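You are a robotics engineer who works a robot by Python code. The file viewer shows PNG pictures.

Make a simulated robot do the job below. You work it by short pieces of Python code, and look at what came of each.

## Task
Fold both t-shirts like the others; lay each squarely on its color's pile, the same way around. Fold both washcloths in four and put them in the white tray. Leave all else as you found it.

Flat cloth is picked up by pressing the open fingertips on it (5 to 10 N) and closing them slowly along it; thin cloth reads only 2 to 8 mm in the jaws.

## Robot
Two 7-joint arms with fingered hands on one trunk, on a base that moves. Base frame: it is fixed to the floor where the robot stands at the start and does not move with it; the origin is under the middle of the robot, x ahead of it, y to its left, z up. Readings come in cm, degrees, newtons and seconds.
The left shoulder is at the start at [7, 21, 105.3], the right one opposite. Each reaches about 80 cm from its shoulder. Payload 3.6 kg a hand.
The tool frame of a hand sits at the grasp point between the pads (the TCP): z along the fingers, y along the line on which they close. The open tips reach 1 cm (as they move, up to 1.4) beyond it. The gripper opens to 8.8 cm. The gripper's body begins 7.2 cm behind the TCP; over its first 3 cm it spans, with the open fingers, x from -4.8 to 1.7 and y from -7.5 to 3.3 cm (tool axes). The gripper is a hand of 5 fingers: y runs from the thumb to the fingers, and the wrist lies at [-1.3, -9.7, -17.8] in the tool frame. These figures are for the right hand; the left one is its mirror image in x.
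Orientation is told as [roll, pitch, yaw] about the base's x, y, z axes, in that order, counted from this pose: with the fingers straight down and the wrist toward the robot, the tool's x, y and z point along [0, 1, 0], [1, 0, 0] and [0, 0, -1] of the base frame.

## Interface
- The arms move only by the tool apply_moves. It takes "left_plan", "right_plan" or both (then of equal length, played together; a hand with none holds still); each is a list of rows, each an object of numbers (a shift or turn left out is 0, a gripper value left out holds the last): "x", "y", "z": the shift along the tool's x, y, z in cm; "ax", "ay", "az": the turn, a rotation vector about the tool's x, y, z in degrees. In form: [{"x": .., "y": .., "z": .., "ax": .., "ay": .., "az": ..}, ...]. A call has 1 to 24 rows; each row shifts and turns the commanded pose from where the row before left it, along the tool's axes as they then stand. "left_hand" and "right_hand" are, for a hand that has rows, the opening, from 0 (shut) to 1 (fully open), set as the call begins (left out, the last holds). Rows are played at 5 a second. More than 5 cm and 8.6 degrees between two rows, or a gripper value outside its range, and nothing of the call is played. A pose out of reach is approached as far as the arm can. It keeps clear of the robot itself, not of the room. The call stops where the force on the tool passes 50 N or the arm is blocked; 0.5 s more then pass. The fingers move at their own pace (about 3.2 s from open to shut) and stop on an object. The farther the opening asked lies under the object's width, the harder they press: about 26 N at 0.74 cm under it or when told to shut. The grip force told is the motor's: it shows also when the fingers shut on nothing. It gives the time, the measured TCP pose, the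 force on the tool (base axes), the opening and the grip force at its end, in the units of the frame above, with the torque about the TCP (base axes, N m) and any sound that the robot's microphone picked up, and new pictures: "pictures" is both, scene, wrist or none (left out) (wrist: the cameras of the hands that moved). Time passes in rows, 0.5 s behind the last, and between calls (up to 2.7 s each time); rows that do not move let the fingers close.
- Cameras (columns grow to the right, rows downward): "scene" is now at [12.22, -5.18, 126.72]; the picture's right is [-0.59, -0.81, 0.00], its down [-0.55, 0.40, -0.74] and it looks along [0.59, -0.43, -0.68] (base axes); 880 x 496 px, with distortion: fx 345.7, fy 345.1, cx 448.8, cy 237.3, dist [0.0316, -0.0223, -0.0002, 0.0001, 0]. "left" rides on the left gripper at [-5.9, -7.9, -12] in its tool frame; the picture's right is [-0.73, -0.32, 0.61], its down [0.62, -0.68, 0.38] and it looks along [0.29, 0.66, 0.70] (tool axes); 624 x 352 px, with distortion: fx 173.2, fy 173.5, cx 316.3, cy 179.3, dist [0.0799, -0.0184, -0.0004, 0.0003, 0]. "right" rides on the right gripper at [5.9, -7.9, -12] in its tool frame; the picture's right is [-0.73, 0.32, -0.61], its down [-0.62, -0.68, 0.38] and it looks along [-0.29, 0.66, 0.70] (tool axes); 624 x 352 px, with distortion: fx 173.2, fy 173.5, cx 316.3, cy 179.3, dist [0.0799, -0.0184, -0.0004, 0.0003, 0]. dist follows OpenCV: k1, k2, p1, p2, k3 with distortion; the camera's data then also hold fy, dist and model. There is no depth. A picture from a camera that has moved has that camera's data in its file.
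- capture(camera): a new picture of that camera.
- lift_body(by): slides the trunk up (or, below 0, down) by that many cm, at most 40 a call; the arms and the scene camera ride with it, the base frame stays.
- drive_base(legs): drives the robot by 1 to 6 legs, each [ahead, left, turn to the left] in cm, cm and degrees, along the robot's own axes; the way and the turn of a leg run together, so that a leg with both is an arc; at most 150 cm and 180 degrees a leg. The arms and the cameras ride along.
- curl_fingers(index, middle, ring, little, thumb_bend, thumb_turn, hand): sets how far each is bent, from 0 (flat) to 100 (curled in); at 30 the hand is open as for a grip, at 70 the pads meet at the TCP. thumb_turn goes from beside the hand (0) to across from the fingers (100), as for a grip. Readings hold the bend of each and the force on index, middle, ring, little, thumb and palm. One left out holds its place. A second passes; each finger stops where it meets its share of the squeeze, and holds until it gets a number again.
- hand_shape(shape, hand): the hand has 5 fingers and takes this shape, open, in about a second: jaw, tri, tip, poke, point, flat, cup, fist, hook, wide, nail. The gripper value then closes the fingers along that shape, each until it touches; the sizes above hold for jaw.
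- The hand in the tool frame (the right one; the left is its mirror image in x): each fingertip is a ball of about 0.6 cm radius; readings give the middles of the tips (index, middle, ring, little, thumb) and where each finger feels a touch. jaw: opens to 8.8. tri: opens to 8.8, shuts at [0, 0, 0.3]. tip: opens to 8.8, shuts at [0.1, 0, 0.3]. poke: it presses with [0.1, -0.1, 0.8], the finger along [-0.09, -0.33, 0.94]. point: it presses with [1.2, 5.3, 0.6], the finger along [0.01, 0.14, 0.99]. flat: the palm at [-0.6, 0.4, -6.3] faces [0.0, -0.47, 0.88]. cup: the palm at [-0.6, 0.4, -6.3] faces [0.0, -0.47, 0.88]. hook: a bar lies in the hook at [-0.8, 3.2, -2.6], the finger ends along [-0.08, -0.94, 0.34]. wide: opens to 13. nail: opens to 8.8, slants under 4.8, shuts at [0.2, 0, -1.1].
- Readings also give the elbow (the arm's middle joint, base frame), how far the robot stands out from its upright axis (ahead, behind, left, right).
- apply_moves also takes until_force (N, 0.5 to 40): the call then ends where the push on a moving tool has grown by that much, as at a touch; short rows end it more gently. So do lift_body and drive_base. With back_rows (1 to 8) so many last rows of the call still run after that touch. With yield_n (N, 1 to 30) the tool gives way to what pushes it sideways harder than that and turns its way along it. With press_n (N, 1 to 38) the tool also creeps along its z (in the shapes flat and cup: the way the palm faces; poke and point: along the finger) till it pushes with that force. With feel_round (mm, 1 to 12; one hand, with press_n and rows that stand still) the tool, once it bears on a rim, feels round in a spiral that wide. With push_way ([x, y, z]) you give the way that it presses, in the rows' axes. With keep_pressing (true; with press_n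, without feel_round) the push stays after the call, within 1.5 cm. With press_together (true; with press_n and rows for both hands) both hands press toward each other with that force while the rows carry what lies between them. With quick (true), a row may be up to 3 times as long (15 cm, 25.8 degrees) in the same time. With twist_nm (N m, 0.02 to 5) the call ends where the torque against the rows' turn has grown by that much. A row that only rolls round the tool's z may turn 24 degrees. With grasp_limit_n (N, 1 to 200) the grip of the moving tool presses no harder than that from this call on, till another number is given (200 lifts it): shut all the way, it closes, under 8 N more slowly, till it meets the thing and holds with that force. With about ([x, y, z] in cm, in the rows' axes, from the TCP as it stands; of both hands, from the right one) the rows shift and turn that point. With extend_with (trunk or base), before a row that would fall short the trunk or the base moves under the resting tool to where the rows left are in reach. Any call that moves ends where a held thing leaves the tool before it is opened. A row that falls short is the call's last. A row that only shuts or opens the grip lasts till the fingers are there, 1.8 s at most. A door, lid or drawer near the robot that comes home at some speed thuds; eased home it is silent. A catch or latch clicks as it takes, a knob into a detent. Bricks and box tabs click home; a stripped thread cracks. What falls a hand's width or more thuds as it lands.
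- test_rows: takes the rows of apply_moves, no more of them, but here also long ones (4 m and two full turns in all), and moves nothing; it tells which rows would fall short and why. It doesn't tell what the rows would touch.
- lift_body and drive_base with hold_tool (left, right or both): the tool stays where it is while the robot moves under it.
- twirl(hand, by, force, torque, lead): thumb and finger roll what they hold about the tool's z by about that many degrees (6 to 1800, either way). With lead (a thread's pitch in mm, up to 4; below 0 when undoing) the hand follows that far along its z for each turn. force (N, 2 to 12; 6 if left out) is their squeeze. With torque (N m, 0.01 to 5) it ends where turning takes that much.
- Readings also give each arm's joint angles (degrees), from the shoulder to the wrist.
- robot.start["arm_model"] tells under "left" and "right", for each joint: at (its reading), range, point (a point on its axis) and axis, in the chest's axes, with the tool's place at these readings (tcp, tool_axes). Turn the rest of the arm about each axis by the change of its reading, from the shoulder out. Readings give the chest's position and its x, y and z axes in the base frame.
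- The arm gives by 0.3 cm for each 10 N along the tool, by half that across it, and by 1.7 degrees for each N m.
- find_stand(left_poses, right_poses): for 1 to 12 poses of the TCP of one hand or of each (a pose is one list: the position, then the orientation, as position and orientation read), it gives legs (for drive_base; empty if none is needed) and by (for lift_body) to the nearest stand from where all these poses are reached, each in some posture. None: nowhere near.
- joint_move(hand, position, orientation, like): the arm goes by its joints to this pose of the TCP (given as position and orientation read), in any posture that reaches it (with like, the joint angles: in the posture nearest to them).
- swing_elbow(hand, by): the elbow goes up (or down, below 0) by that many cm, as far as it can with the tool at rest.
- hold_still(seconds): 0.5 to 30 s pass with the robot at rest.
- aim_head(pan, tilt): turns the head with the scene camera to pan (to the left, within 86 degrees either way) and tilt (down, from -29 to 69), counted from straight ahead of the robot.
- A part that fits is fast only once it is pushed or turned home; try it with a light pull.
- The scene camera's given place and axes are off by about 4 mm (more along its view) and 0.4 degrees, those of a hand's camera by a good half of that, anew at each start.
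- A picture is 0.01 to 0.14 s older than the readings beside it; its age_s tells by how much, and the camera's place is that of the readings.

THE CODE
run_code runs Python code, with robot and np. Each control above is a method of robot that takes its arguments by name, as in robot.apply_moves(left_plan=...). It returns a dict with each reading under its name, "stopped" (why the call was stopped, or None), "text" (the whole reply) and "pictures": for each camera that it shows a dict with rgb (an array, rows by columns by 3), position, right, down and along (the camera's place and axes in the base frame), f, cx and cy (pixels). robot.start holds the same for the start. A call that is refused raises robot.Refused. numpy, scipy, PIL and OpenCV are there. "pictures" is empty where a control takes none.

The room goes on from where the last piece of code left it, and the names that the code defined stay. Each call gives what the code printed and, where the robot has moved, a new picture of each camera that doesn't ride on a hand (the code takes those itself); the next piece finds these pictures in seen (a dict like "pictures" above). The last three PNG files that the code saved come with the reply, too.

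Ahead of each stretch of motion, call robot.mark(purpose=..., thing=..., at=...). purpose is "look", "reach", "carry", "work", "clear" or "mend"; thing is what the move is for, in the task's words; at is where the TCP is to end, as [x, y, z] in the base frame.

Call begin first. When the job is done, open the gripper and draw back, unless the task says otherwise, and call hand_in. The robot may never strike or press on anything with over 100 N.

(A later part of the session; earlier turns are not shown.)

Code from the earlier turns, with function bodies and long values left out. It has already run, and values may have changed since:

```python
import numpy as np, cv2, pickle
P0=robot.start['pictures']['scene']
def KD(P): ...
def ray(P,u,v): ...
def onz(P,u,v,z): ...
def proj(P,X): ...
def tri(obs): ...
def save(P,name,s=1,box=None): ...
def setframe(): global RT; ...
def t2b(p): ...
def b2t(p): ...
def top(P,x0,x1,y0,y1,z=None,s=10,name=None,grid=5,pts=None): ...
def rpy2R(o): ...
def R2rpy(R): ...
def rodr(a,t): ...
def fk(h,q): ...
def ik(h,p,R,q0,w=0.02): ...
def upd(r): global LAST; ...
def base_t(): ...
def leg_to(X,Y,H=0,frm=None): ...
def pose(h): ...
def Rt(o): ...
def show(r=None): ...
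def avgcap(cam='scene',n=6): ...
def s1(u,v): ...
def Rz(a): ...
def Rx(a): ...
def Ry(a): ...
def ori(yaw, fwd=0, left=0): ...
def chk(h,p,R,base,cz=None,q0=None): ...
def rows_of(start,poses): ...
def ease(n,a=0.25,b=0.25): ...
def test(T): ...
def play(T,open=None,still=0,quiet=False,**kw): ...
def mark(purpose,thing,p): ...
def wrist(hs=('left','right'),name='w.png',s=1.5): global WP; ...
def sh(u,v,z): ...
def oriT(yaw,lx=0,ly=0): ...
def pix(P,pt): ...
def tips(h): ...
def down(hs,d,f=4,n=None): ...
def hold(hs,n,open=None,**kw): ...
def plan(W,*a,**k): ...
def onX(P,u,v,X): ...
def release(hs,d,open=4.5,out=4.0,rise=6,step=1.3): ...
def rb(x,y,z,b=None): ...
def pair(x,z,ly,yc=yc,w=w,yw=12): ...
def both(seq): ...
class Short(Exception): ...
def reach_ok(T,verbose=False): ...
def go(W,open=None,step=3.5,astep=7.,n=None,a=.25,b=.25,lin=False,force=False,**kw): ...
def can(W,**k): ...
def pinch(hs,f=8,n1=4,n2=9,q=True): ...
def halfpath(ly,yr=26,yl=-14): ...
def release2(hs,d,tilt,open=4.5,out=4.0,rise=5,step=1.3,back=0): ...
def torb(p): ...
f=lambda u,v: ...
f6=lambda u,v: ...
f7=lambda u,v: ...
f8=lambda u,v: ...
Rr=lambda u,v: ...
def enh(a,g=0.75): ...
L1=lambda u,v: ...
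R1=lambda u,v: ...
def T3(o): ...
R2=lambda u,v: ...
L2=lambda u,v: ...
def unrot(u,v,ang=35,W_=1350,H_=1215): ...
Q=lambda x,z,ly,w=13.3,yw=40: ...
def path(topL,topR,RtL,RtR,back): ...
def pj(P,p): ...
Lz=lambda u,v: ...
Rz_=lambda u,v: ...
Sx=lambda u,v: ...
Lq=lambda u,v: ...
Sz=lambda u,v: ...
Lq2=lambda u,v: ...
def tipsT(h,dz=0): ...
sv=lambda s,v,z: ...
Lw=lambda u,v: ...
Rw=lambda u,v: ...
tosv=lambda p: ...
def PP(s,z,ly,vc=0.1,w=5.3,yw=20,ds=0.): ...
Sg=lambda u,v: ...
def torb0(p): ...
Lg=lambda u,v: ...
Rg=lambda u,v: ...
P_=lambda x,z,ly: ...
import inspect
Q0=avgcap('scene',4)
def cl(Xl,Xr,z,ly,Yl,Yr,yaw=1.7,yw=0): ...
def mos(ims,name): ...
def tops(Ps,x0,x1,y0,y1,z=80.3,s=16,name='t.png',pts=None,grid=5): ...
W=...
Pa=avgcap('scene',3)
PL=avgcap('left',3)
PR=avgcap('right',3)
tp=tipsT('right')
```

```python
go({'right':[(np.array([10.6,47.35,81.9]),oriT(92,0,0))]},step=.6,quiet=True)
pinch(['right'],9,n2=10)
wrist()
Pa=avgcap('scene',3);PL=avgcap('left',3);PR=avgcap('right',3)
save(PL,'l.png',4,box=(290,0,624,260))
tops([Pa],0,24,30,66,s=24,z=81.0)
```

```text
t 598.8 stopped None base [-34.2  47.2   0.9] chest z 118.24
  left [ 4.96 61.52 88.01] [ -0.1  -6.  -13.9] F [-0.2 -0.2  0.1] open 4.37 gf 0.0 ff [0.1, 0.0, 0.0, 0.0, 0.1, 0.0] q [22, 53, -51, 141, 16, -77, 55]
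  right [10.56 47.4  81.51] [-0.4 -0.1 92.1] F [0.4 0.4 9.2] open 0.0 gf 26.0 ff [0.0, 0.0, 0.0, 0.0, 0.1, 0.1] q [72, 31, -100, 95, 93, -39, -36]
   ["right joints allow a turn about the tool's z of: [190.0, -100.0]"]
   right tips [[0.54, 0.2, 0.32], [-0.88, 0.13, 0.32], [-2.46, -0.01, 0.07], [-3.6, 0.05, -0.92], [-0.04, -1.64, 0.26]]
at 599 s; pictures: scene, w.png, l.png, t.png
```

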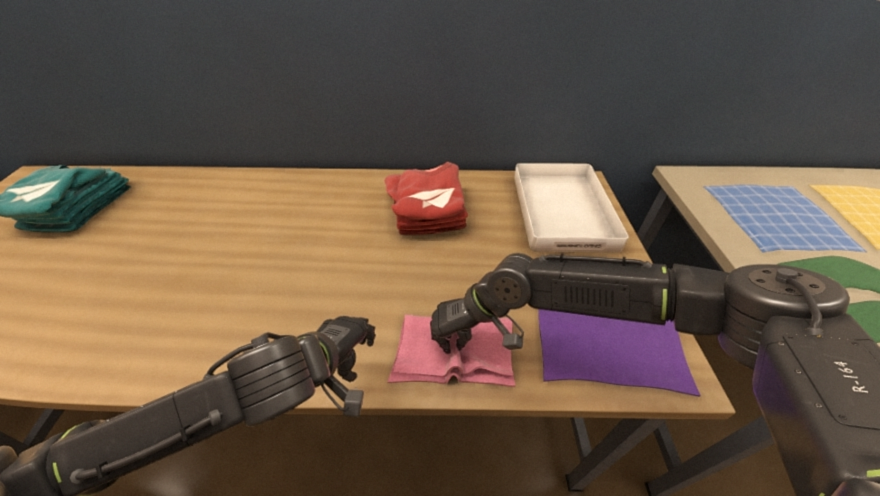

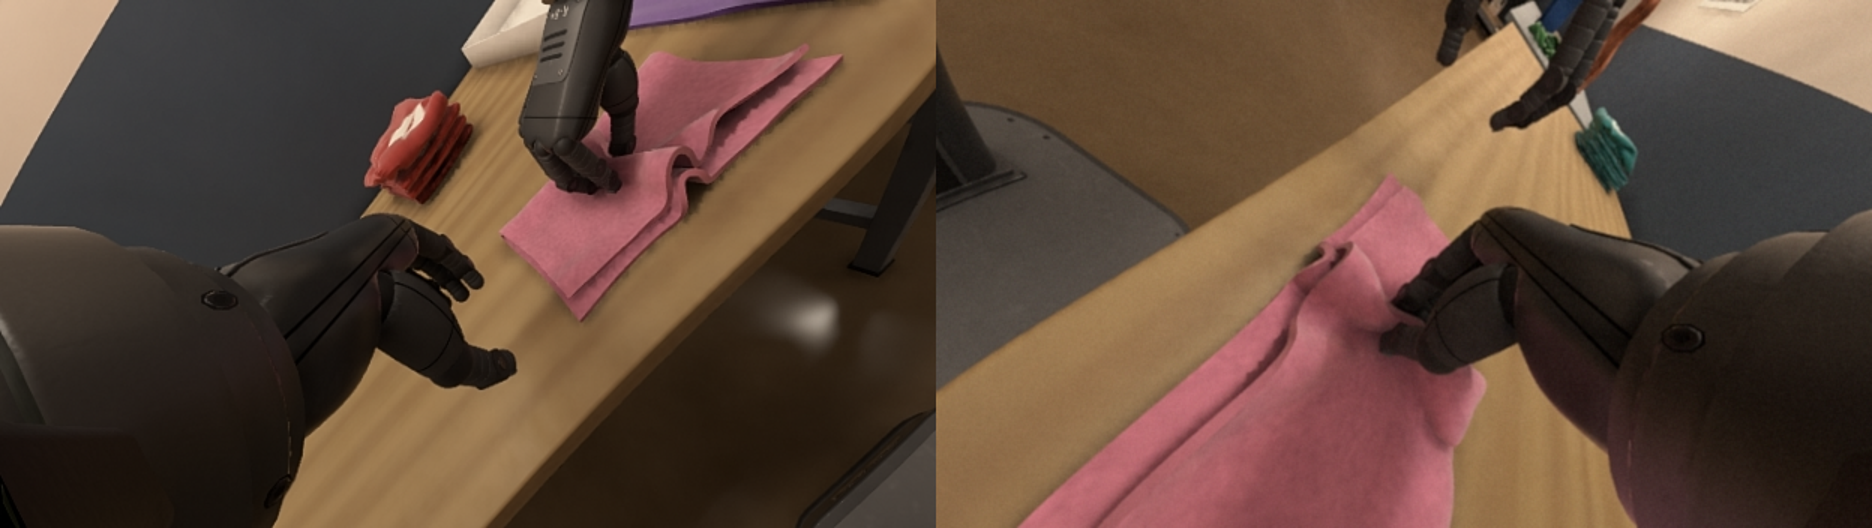

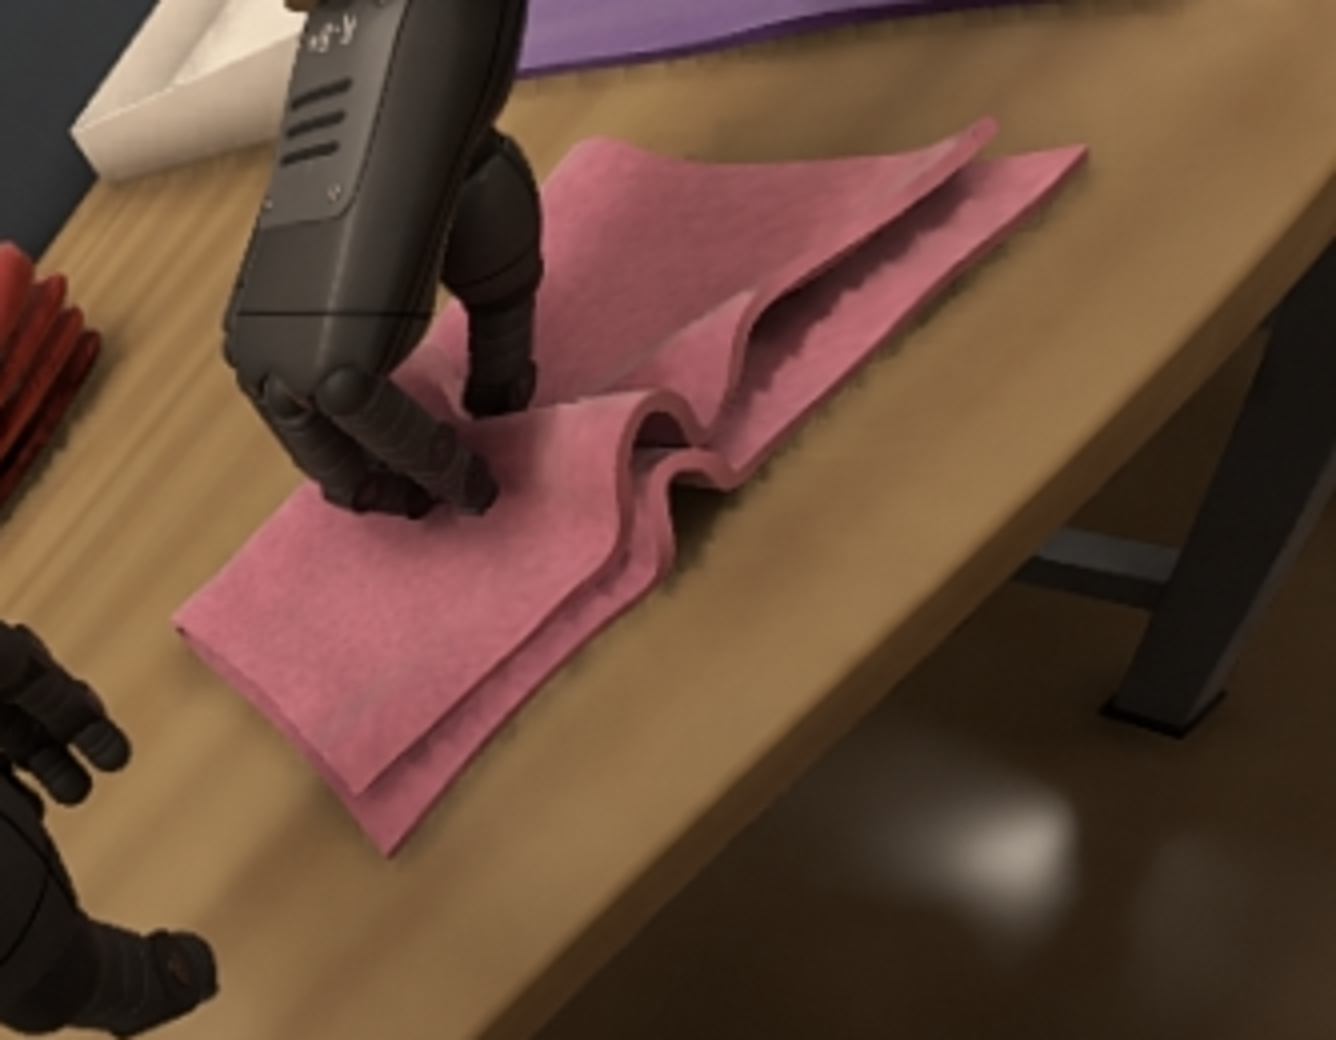

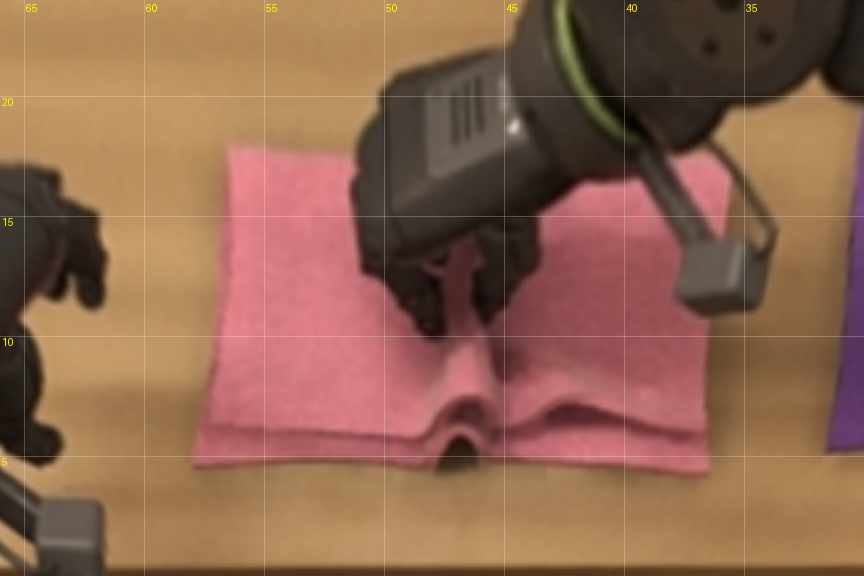

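```python
mark('work','pink washcloth',(10.6,47.35,95))
go({'right':[(np.array([10.6,47.35,87.]),oriT(92,0,0)),(np.array([10.8,47.35,95.]),oriT(92,0,0))]},step=1.2)
wrist()
Pa=avgcap('scene',3);PL=avgcap('left',3);PR=avgcap('right',3)
save(PL,'l.png',4,box=(250,0,624,260))
save(Pa,'a.png',6,box=(370,240,560,400))
```

```text
t 602.1 stopped None base [-34.2  47.2   0.9] chest z 118.3
  left [ 5.01 61.51 87.99] [ -0.1  -5.9 -13.9] F [-0.6 -0.3  0.3] open 4.37 gf 0.1 ff [0.1, 0.0, 0.1, 0.0, 0.0, 0.1] q [22, 53, -51, 141, 16, -77, 55]
  right [10.88 47.27 94.62] [ 0.2 -0.1 92.1] F [ 0.4 -0.1 -1.1] open 0.0 gf 25.8 ff [0.1, 0.0, 0.0, 0.1, 0.0, 0.1] q [84, 35, -93, 104, 100, -51, -28]
   ["right joints allow a turn about the tool's z of: [190.0, -80.0]"]
at 603 s; pictures: scene, w.png, l.png, a.png
```

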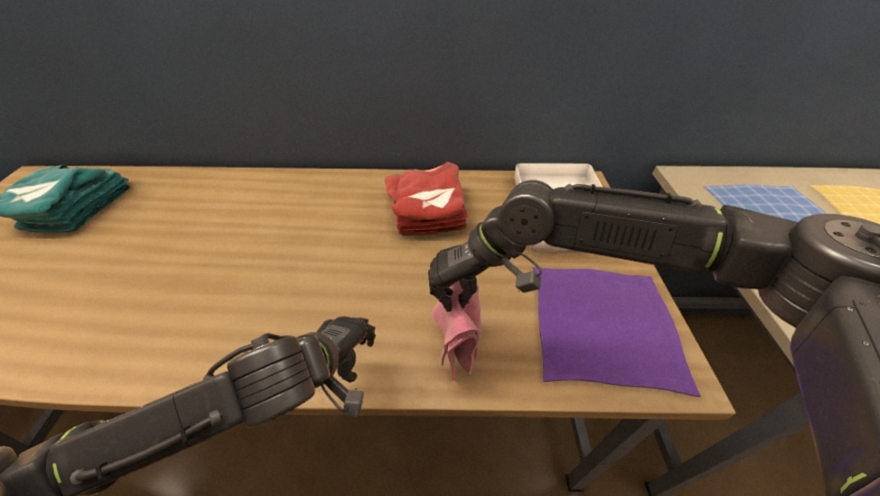

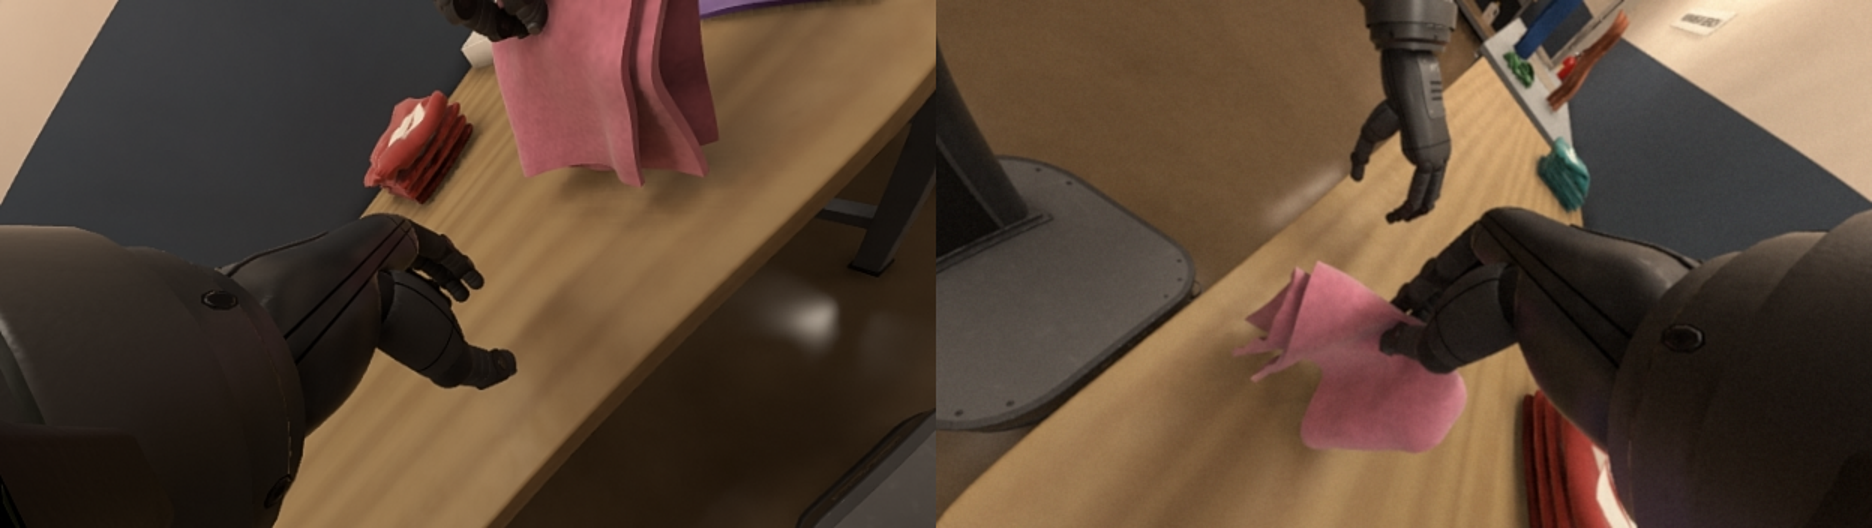

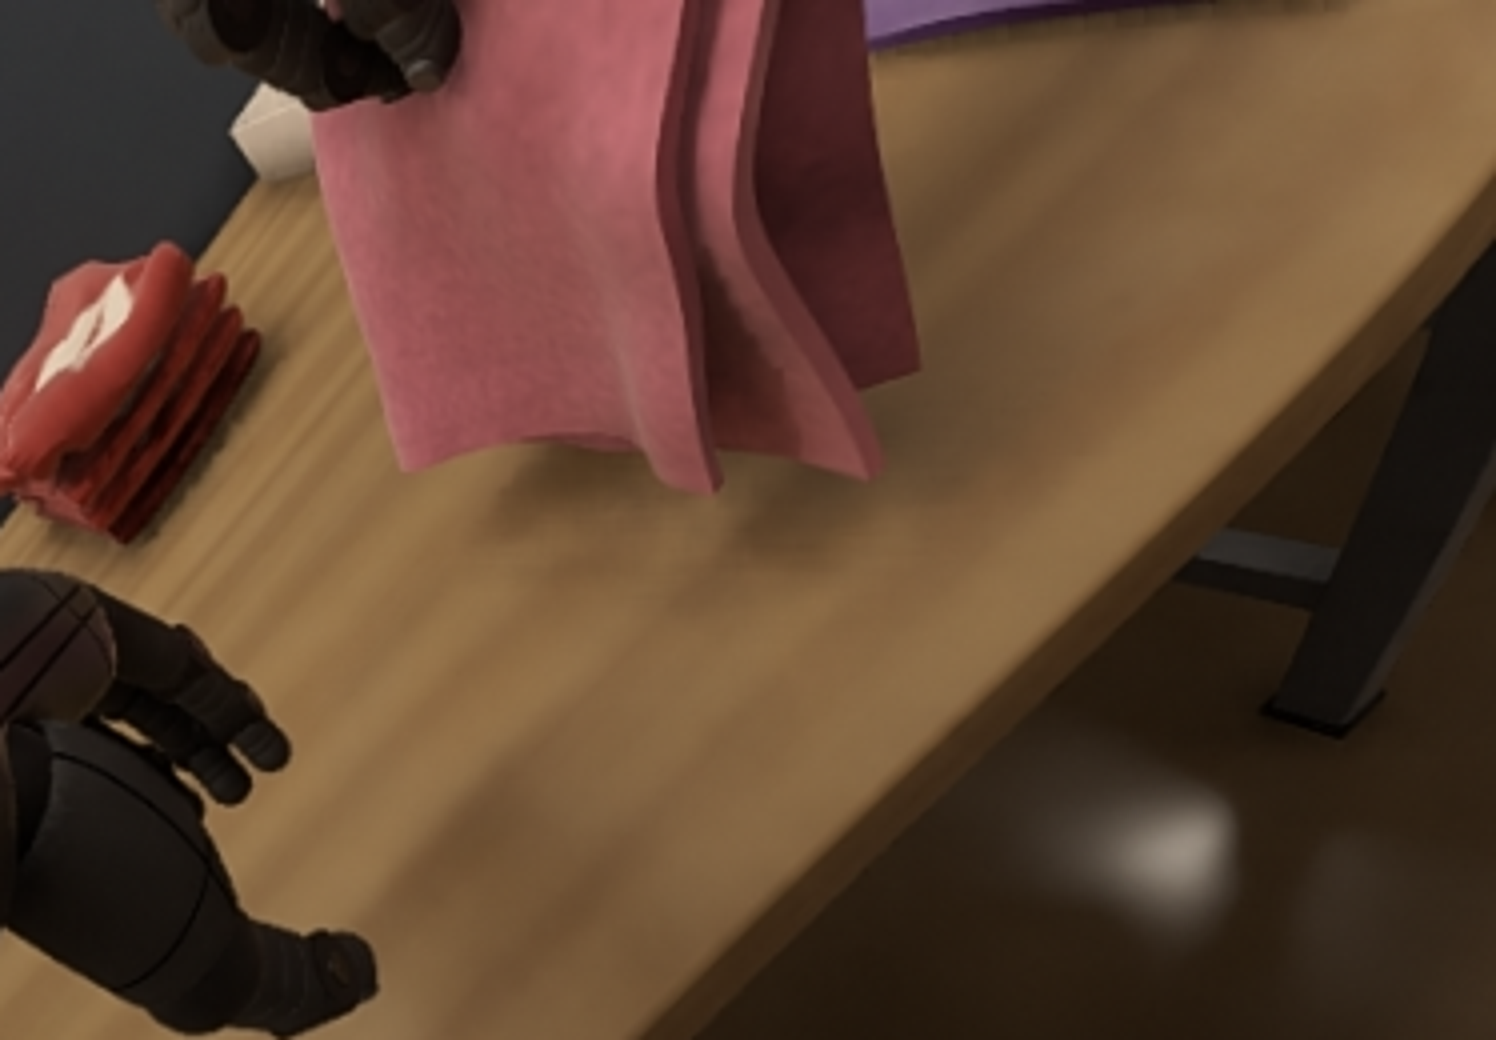

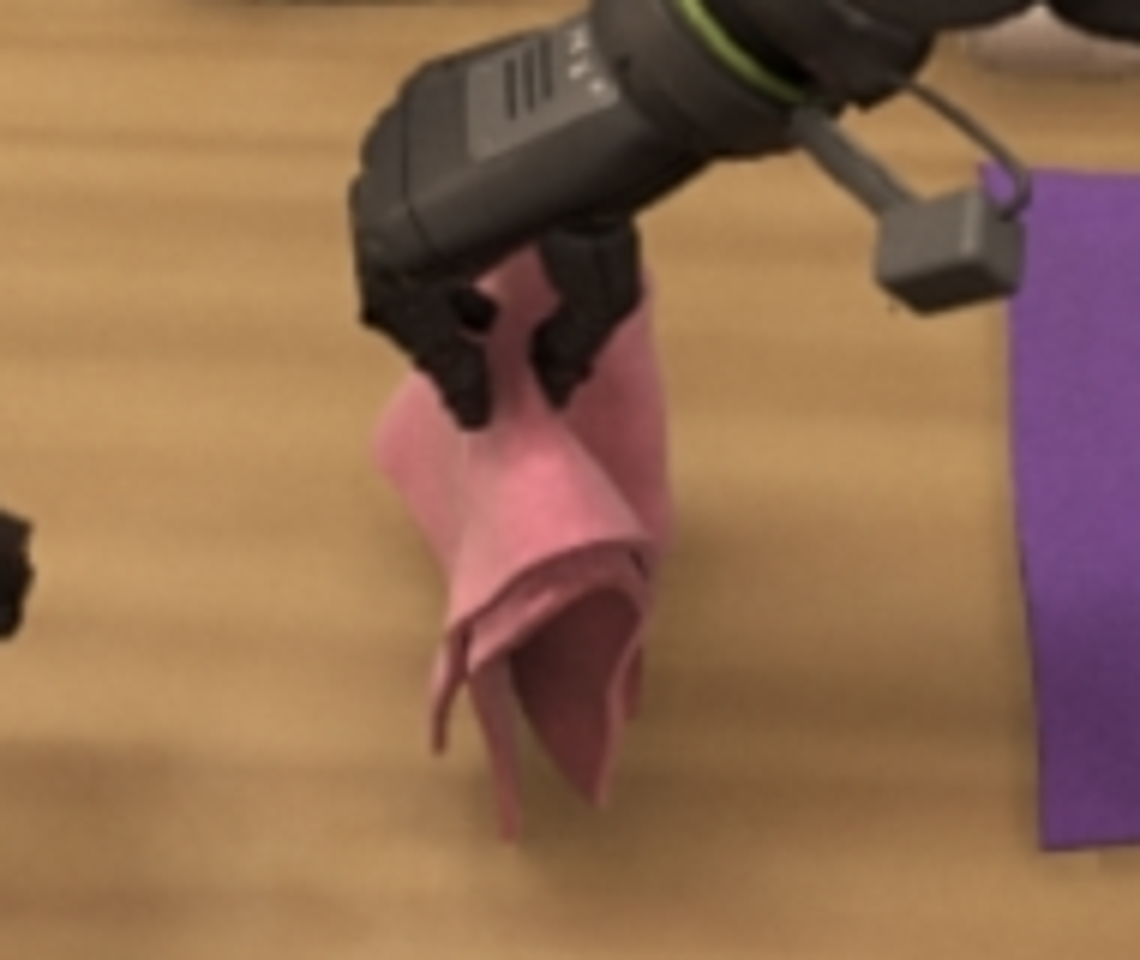

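```python
for b in ((-22,41,18),(-21.5,39,20),(-21.5,38,24)):
  print(b,[ (chk('right',np.array(p,float),R,b)) for p,R in (((67,18,95),oriT(0,0,50)),((64,18,95),oriT(0,0,45)),((60,18,88),oriT(0,0,40)),((56,18,83),oriT(0,0,30)))])
PL=avgcap('left',3)
print(T3([(Q0,517,164),(P0,*pj(P0,(67,28.5,85)))]) if False else '')
for P in (P0,Q0,Pa):
    print([np.round(pj(P,p),1).tolist() for p in ((36.3,28.8,85),(36.3,7.4,85),(67.5,28.8,85),(67.5,7.4,85))])
```

```text
(-22, 41, 18) [(0.0, [58, 25, -5, 22, -13, 6, 30]), (0.0, [46, 35, -23, 49, -8, -13, 50]), (0.0, [36, 35, -20, 56, -10, -16, 52]), (0.0, [33, 43, -32, 62, 0, -24, 57])]
(-21.5, 39, 20) [(0.0, [49, 26, -4, 37, -27, -2, 46]), (0.0, [42, 38, -23, 56, -12, -18, 56]), (0.0, [32, 38, -21, 61, -15, -20, 60]), (0.0, [28, 43, -28, 67, -2, -27, 58])]
(-21.5, 38, 24) [(0.0, [43, 31, -3, 45, -23, -6, 47]), (0.0, [36, 41, -17, 61, -12, -20, 56]), (0.0, [26, 41, -16, 66, -15, -22, 62]), (0.0, [22, 46, -22, 71, -3, -29, 59])]

[[257.3, 150.0], [347.8, 142.7], [278.9, 101.0], [350.2, 96.5]]
[[533.8, 236.8], [629.7, 237.8], [516.5, 162.4], [590.8, 162.8]]
[[533.5, 236.8], [629.3, 237.8], [516.2, 162.4], [590.5, 162.8]]
at 604 s; pictures: none, as the robot has not moved
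```

```python
mark('carry','pink washcloth',(56,18.2,83))
upd(robot.drive_base(legs=[leg_to(-22,40,20)]))
H=base_t()[2]
show()
W={'right':[(np.array([31,42,98.]),oriT(75,0,12)),(np.array([44,26,99.]),oriT(35,0,28)),(np.array([56,19,99.]),oriT(8,0,42)),(np.array([62,18.2,98.]),oriT(0,0,48))]}
go(W,step=3.2)
wrist(('right',),s=2.5)
Pa=avgcap('scene',3)
save(Pa,'a.png',5,box=(520,130,820,340))
```

```text
t 605.8 stopped None base [-22.   40.1  20.1] chest z 118.3
  left [ 9.88 66.61 88.01] [-0.1 -6.   5.6] F [-0.  -0.1  0.3] open 4.37 gf 0.2 ff [0.0, 0.1, 0.1, 0.1, 0.0, 0.0] q [22, 53, -51, 141, 16, -77, 55]
  right [20.15 55.13 94.65] [ 2.000e-01 -1.000e-01  1.115e+02] F [ 0.1 -0.  -1.1] open 0.0 gf 25.7 ff [0.1, 0.0, 0.0, 0.1, 0.1, 0.0] q [84, 35, -93, 105, 100, -51, -28]
t 610.8 stopped None base [-22.   40.1  20.1] chest z 118.29
  left [ 9.95 66.53 88.01] [ 0.  -5.9  5.6] F [-0.4  0.1  0.2] open 4.37 gf 0.0 ff [0.0, 0.0, 0.1, 0.0, 0.0, 0.1] q [22, 53, -51, 141, 16, -77, 55]
  right [62.04 18.09 97.9 ] [  0.1 -47.7   0.1] F [ 2.   2.  -0.1] open 0.0 gf 25.9 ff [0.1, 0.0, 0.0, 0.0, 0.0, 0.0] q [52, 55, -57, 67, -22, -27, 96]
   ["right joints allow a turn about the tool's z of: [120.0, -90.0]"]
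at 611 s; pictures: scene, w.png, a.png
```

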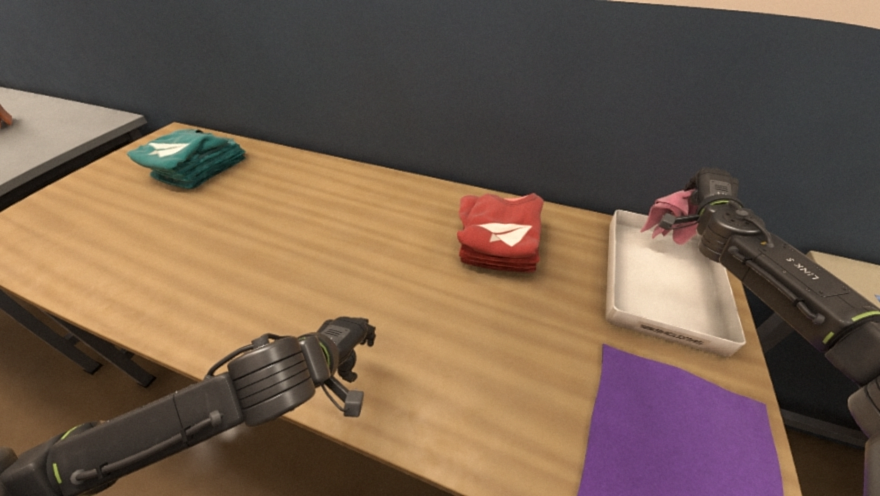

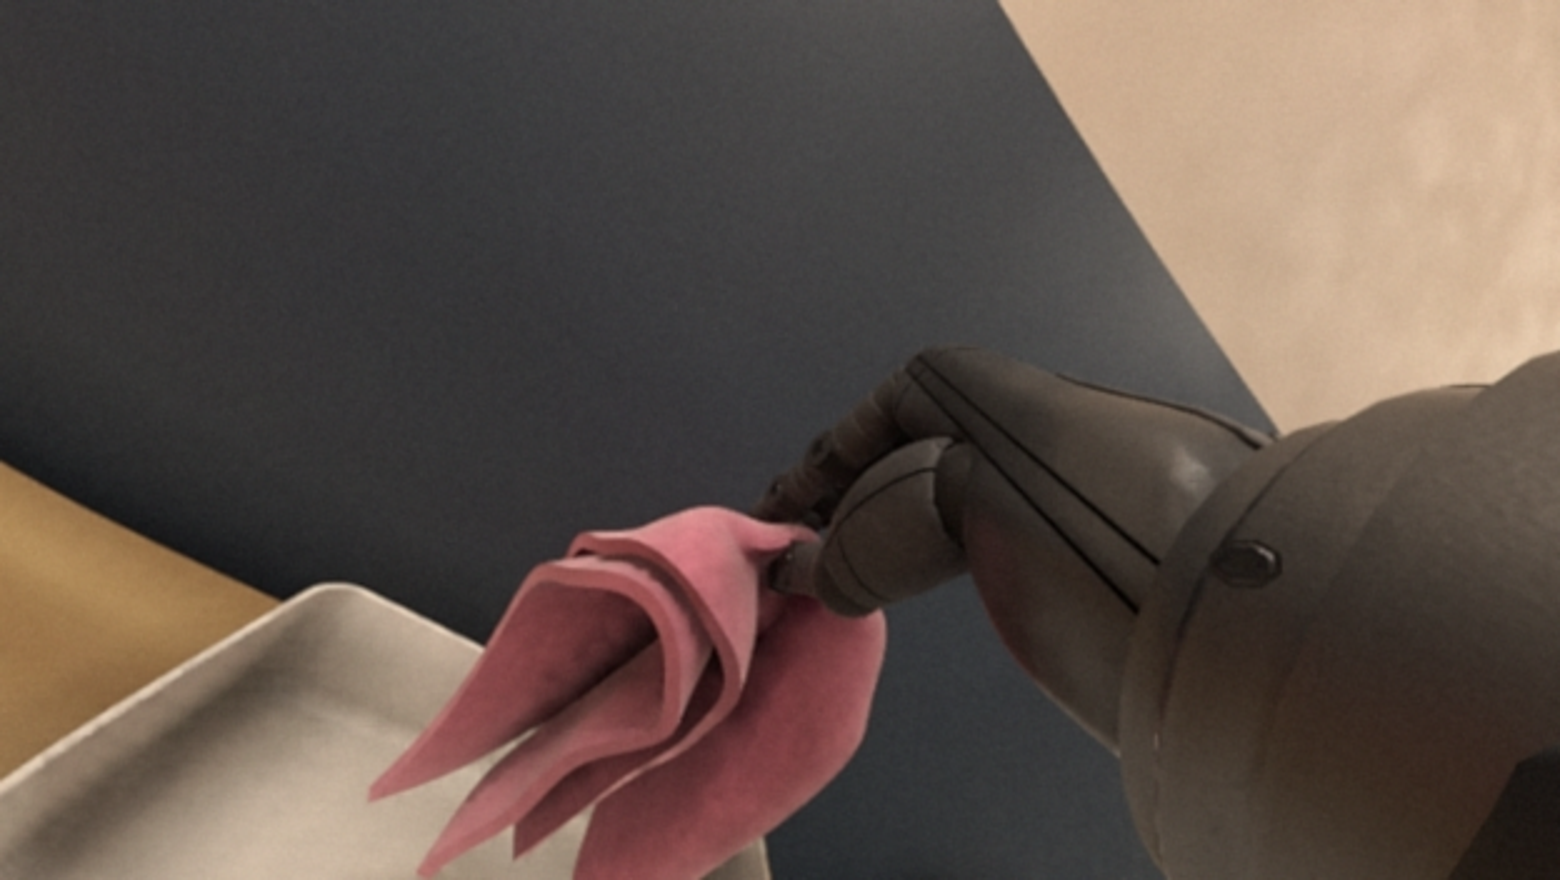

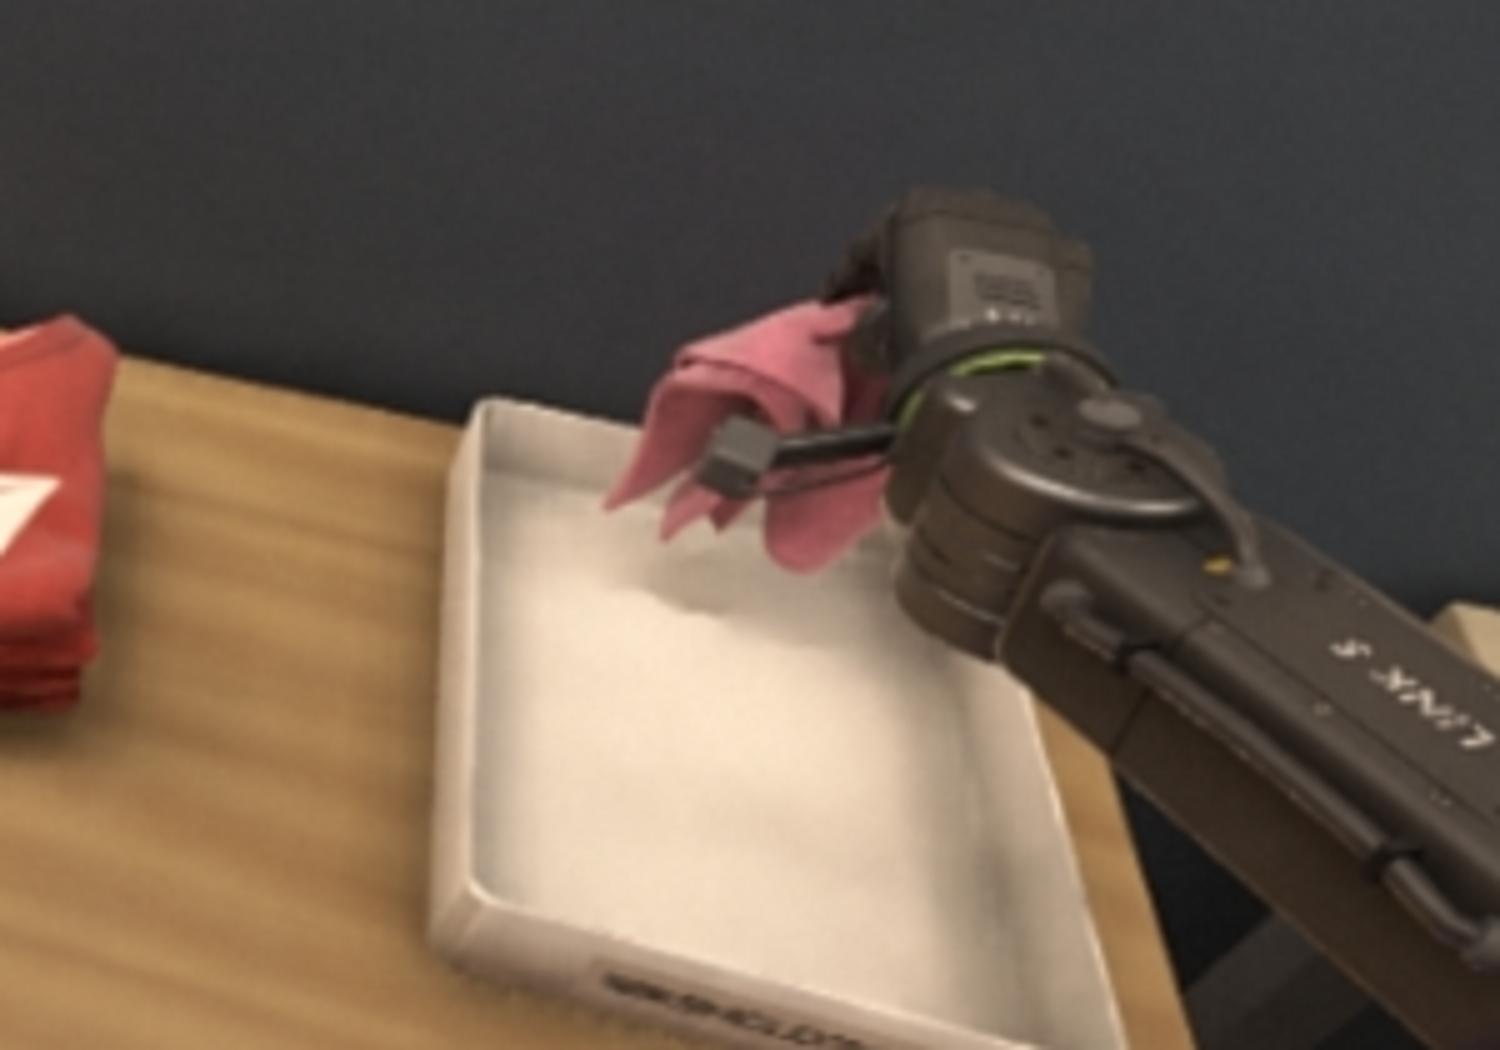

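```python
PL=avgcap('left',6);PR=avgcap('right',4)
c=pj(PL,(63,18,90));print(c)
u,v=int(c[0]),int(c[1])
save(PL,'l.png',10,box=(u-60,max(v-45,0),u+60,v+45))
print(u-60,max(v-45,0))
tops([Pa],30,75,0,36,z=85,s=16)
```

```text
[ 451.61600217 -150.64572934]
Traceback (most recent call last):
  File "code175", line 4, in <module>
    save(PL,'l.png',10,box=(u-60,max(v-45,0),u+60,v+45))
    ~~~~^^^^^^^^^^^^^^^^^^^^^^^^^^^^^^^^^^^^^^^^^^^^^^^^
  File "code2", line 32, in save
    if box: im=im.crop(box)
               ~~~~~~~^^^^^
ValueError: Coordinate 'lower' is less than 'upper'
at 612 s; pictures: none, as the robot has not moved
```

```python
for nm,(us,vs),(uw,vw) in (('far corner',(606,511),(371,800)),('mid corner',(664,541),(421,877)),('near corner',(718,530),(515,858)),('ridge end',(680,352),(575,540))):
    print(nm,T3([(Pa,520+us/5,130+vs/5),(PR,uw/2.5,vw/2.5)]))
tops([Pa],30,75,0,36,z=85,s=16,name='t1.png')
tops([Pa],30,75,0,36,z=80.5,s=16,name='t2.png')
mos(['t1.png','t2.png'],'t.png')
```

```text
far corner (array([63.8, 22.4, 82.3]), [0.03, 0.03])
mid corner (array([62.2, 19.9, 82.5]), [0.08, 0.08])
near corner (array([62.8, 17.8, 83.4]), [0.23, 0.23])
ridge end (array([61.1, 23.4, 93.9]), [0.35, 0.35])
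at 612 s; pictures: t.png
```

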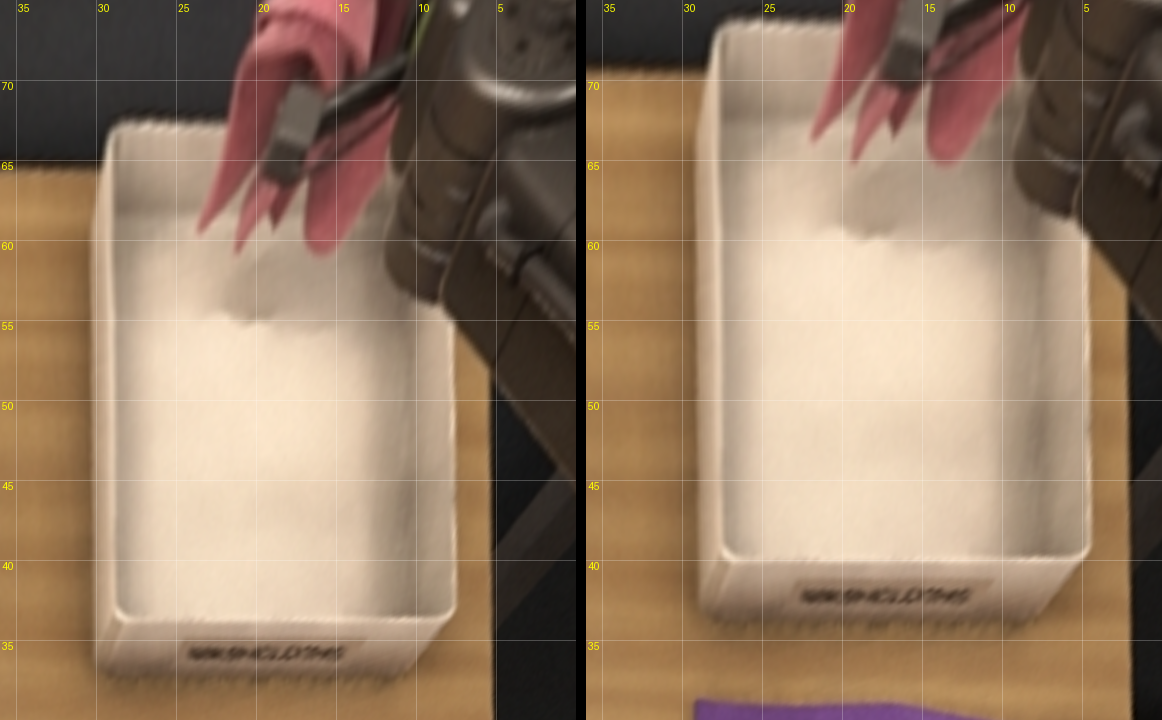

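```python
W={'right':[(np.array([63.3,18.0,97.]),oriT(0,0,30)),(np.array([64.3,17.8,95.3]),oriT(0,0,12))]}
go(W,step=2,astep=5)
wrist(('right',),s=2.5)
Pa=avgcap('scene',3)
save(Pa,'a.png',5,box=(520,130,820,340))
```

```text
t 614.2 stopped None base [-22.   40.1  20.1] chest z 118.29
  left [ 9.95 66.53 88.  ] [-0.1 -5.9  5.6] F [-0.3 -0.3  0.3] open 4.37 gf 0.0 ff [0.0, 0.0, 0.1, 0.0, 0.0, 0.0] q [22, 53, -51, 141, 16, -77, 55]
  right [64.52 17.82 95.3 ] [  0.2 -12.4  -0.1] F [ 0.7  0.1 -0.5] open 0.0 gf 26.1 ff [0.0, 0.1, 0.0, 0.1, 0.1, 0.1] q [80, 33, -78, 15, 79, -34, 3]
   ["right joints allow a turn about the tool's z of: [0.0, 0.0]"]
at 615 s; pictures: scene, w.png, a.png
```

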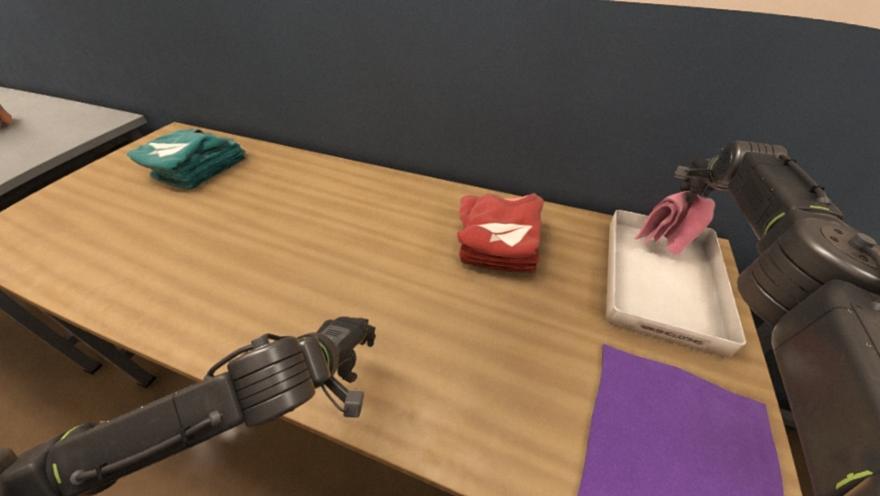

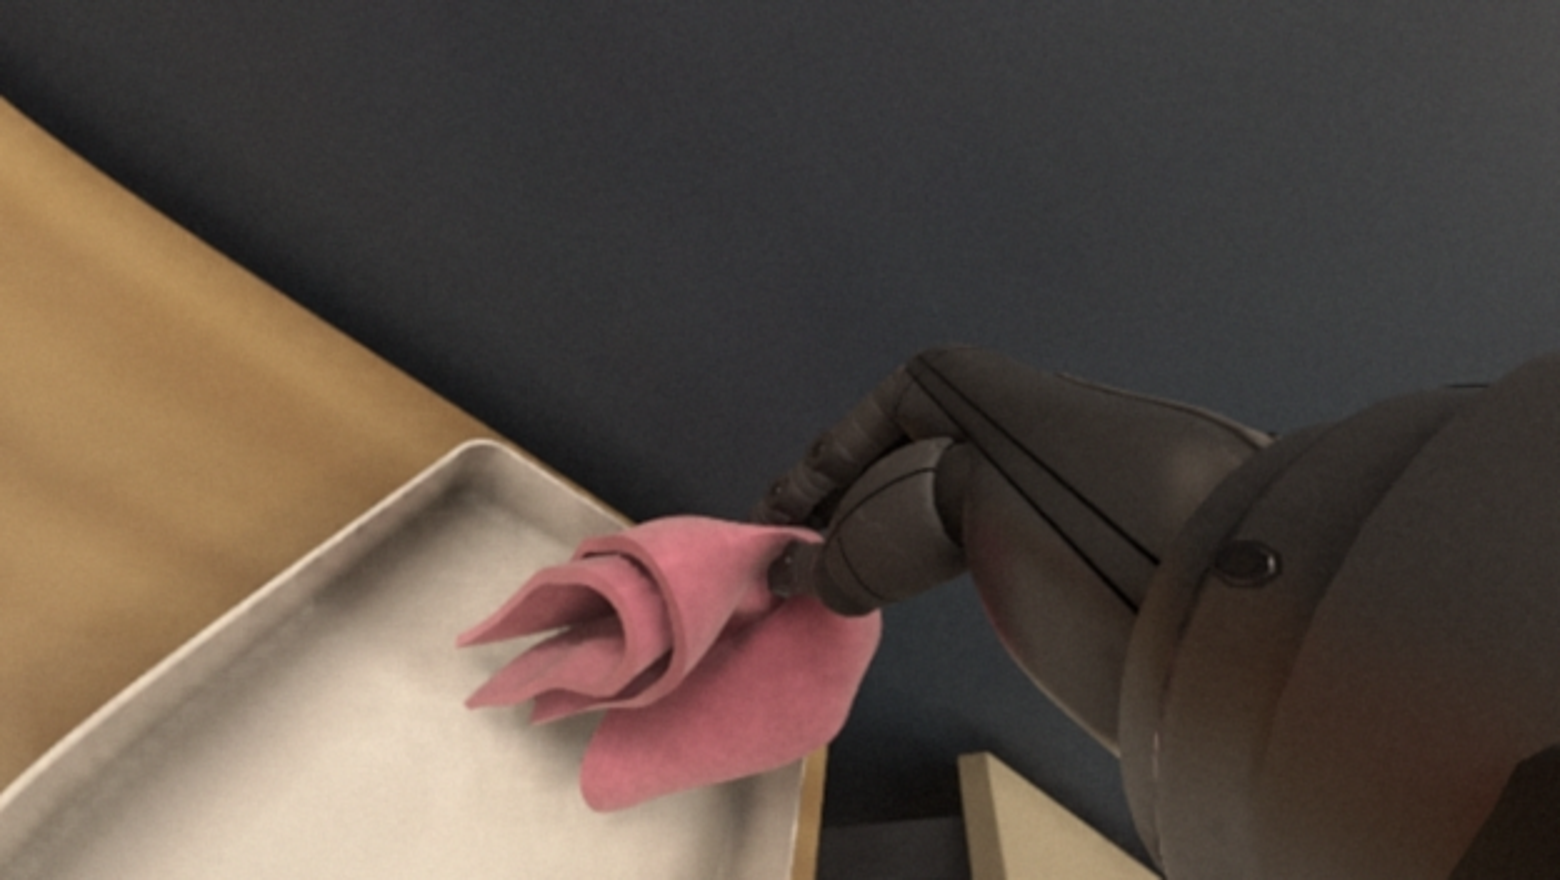

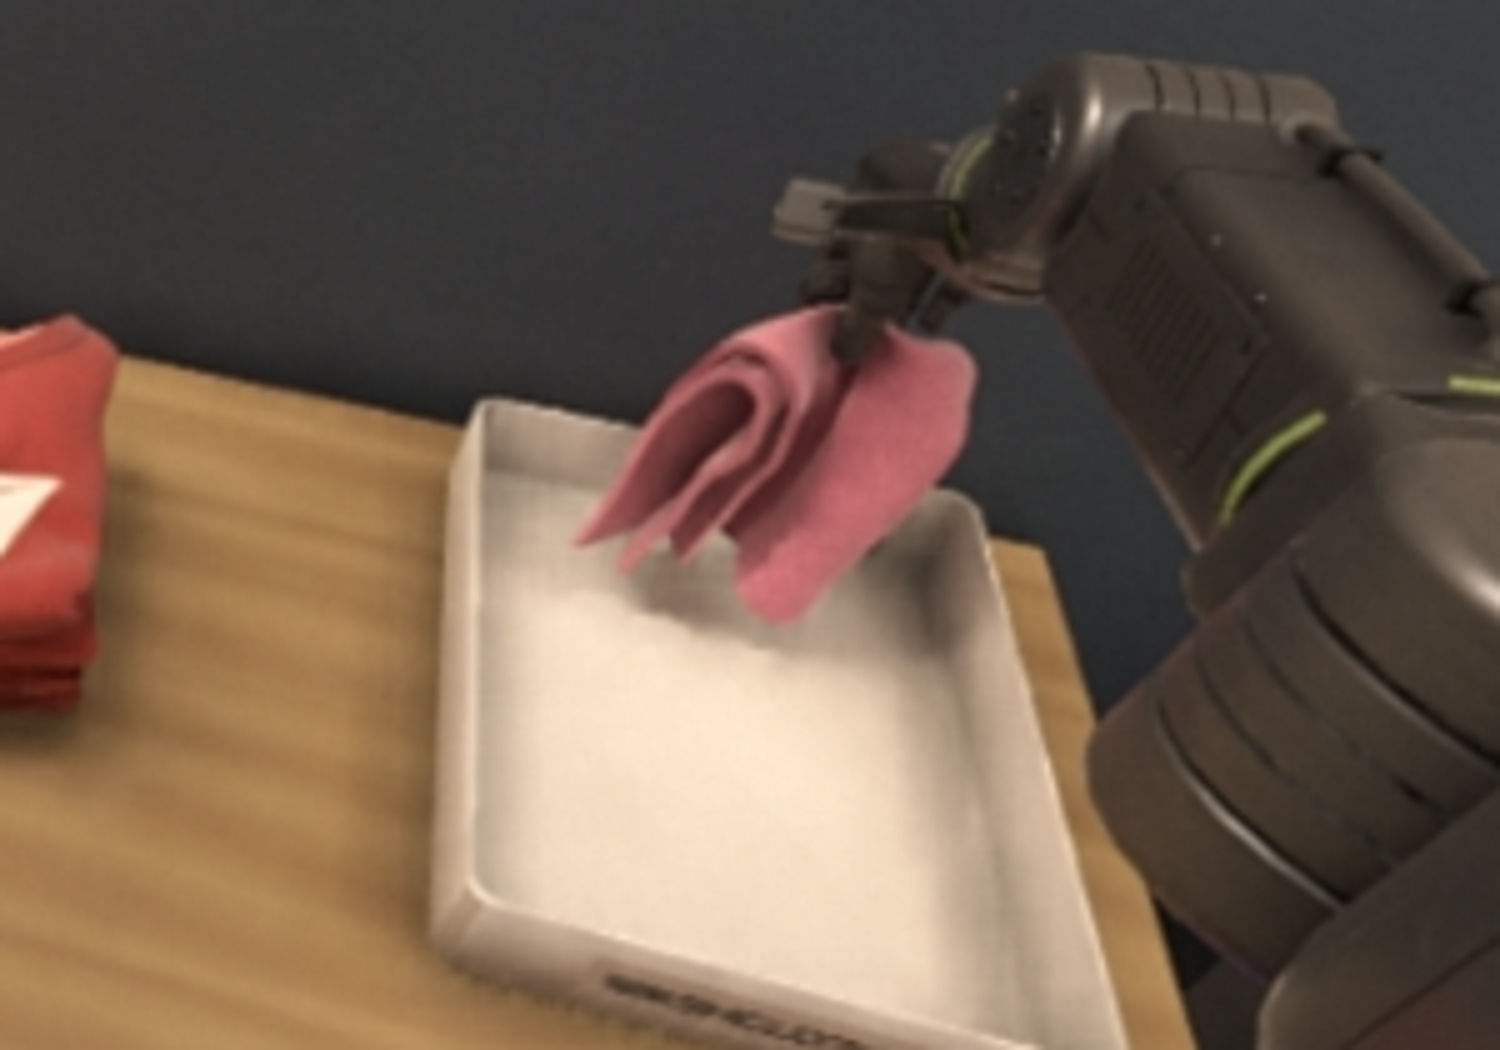

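```python
W={'right':[(np.array([64.0,17.8,93.2]),oriT(0,0,14)),(np.array([61.5,17.8,91.6]),oriT(0,0,13)),(np.array([58,17.8,89.3]),oriT(0,0,10))]}
go(W,step=1.0,b=.1)
wrist(('right',),s=2.5)
Pa=avgcap('scene',3)
save(Pa,'a.png',5,box=(520,130,820,340))
```

```text
t 618.0 stopped None base [-22.   40.1  20.1] chest z 118.31
  left [ 9.96 66.53 88.  ] [-0.1 -5.9  5.6] F [-0.2 -0.1  0.2] open 4.37 gf 0.0 ff [0.0, 0.0, 0.0, 0.0, 0.0, 0.0] q [22, 53, -51, 141, 16, -77, 55]
  right [57.76 17.79 89.44] [-0.2 -9.9 -0.1] F [ 1.2  0.1 -0.7] open 0.0 gf 26.6 ff [0.0, 0.0, 0.0, 0.1, 0.0, 0.0] q [75, 54, -90, 58, 57, -35, 44]
   ["right joints allow a turn about the tool's z of: [70.0, -10.0]"]
at 618 s; pictures: scene, w.png, a.png
```

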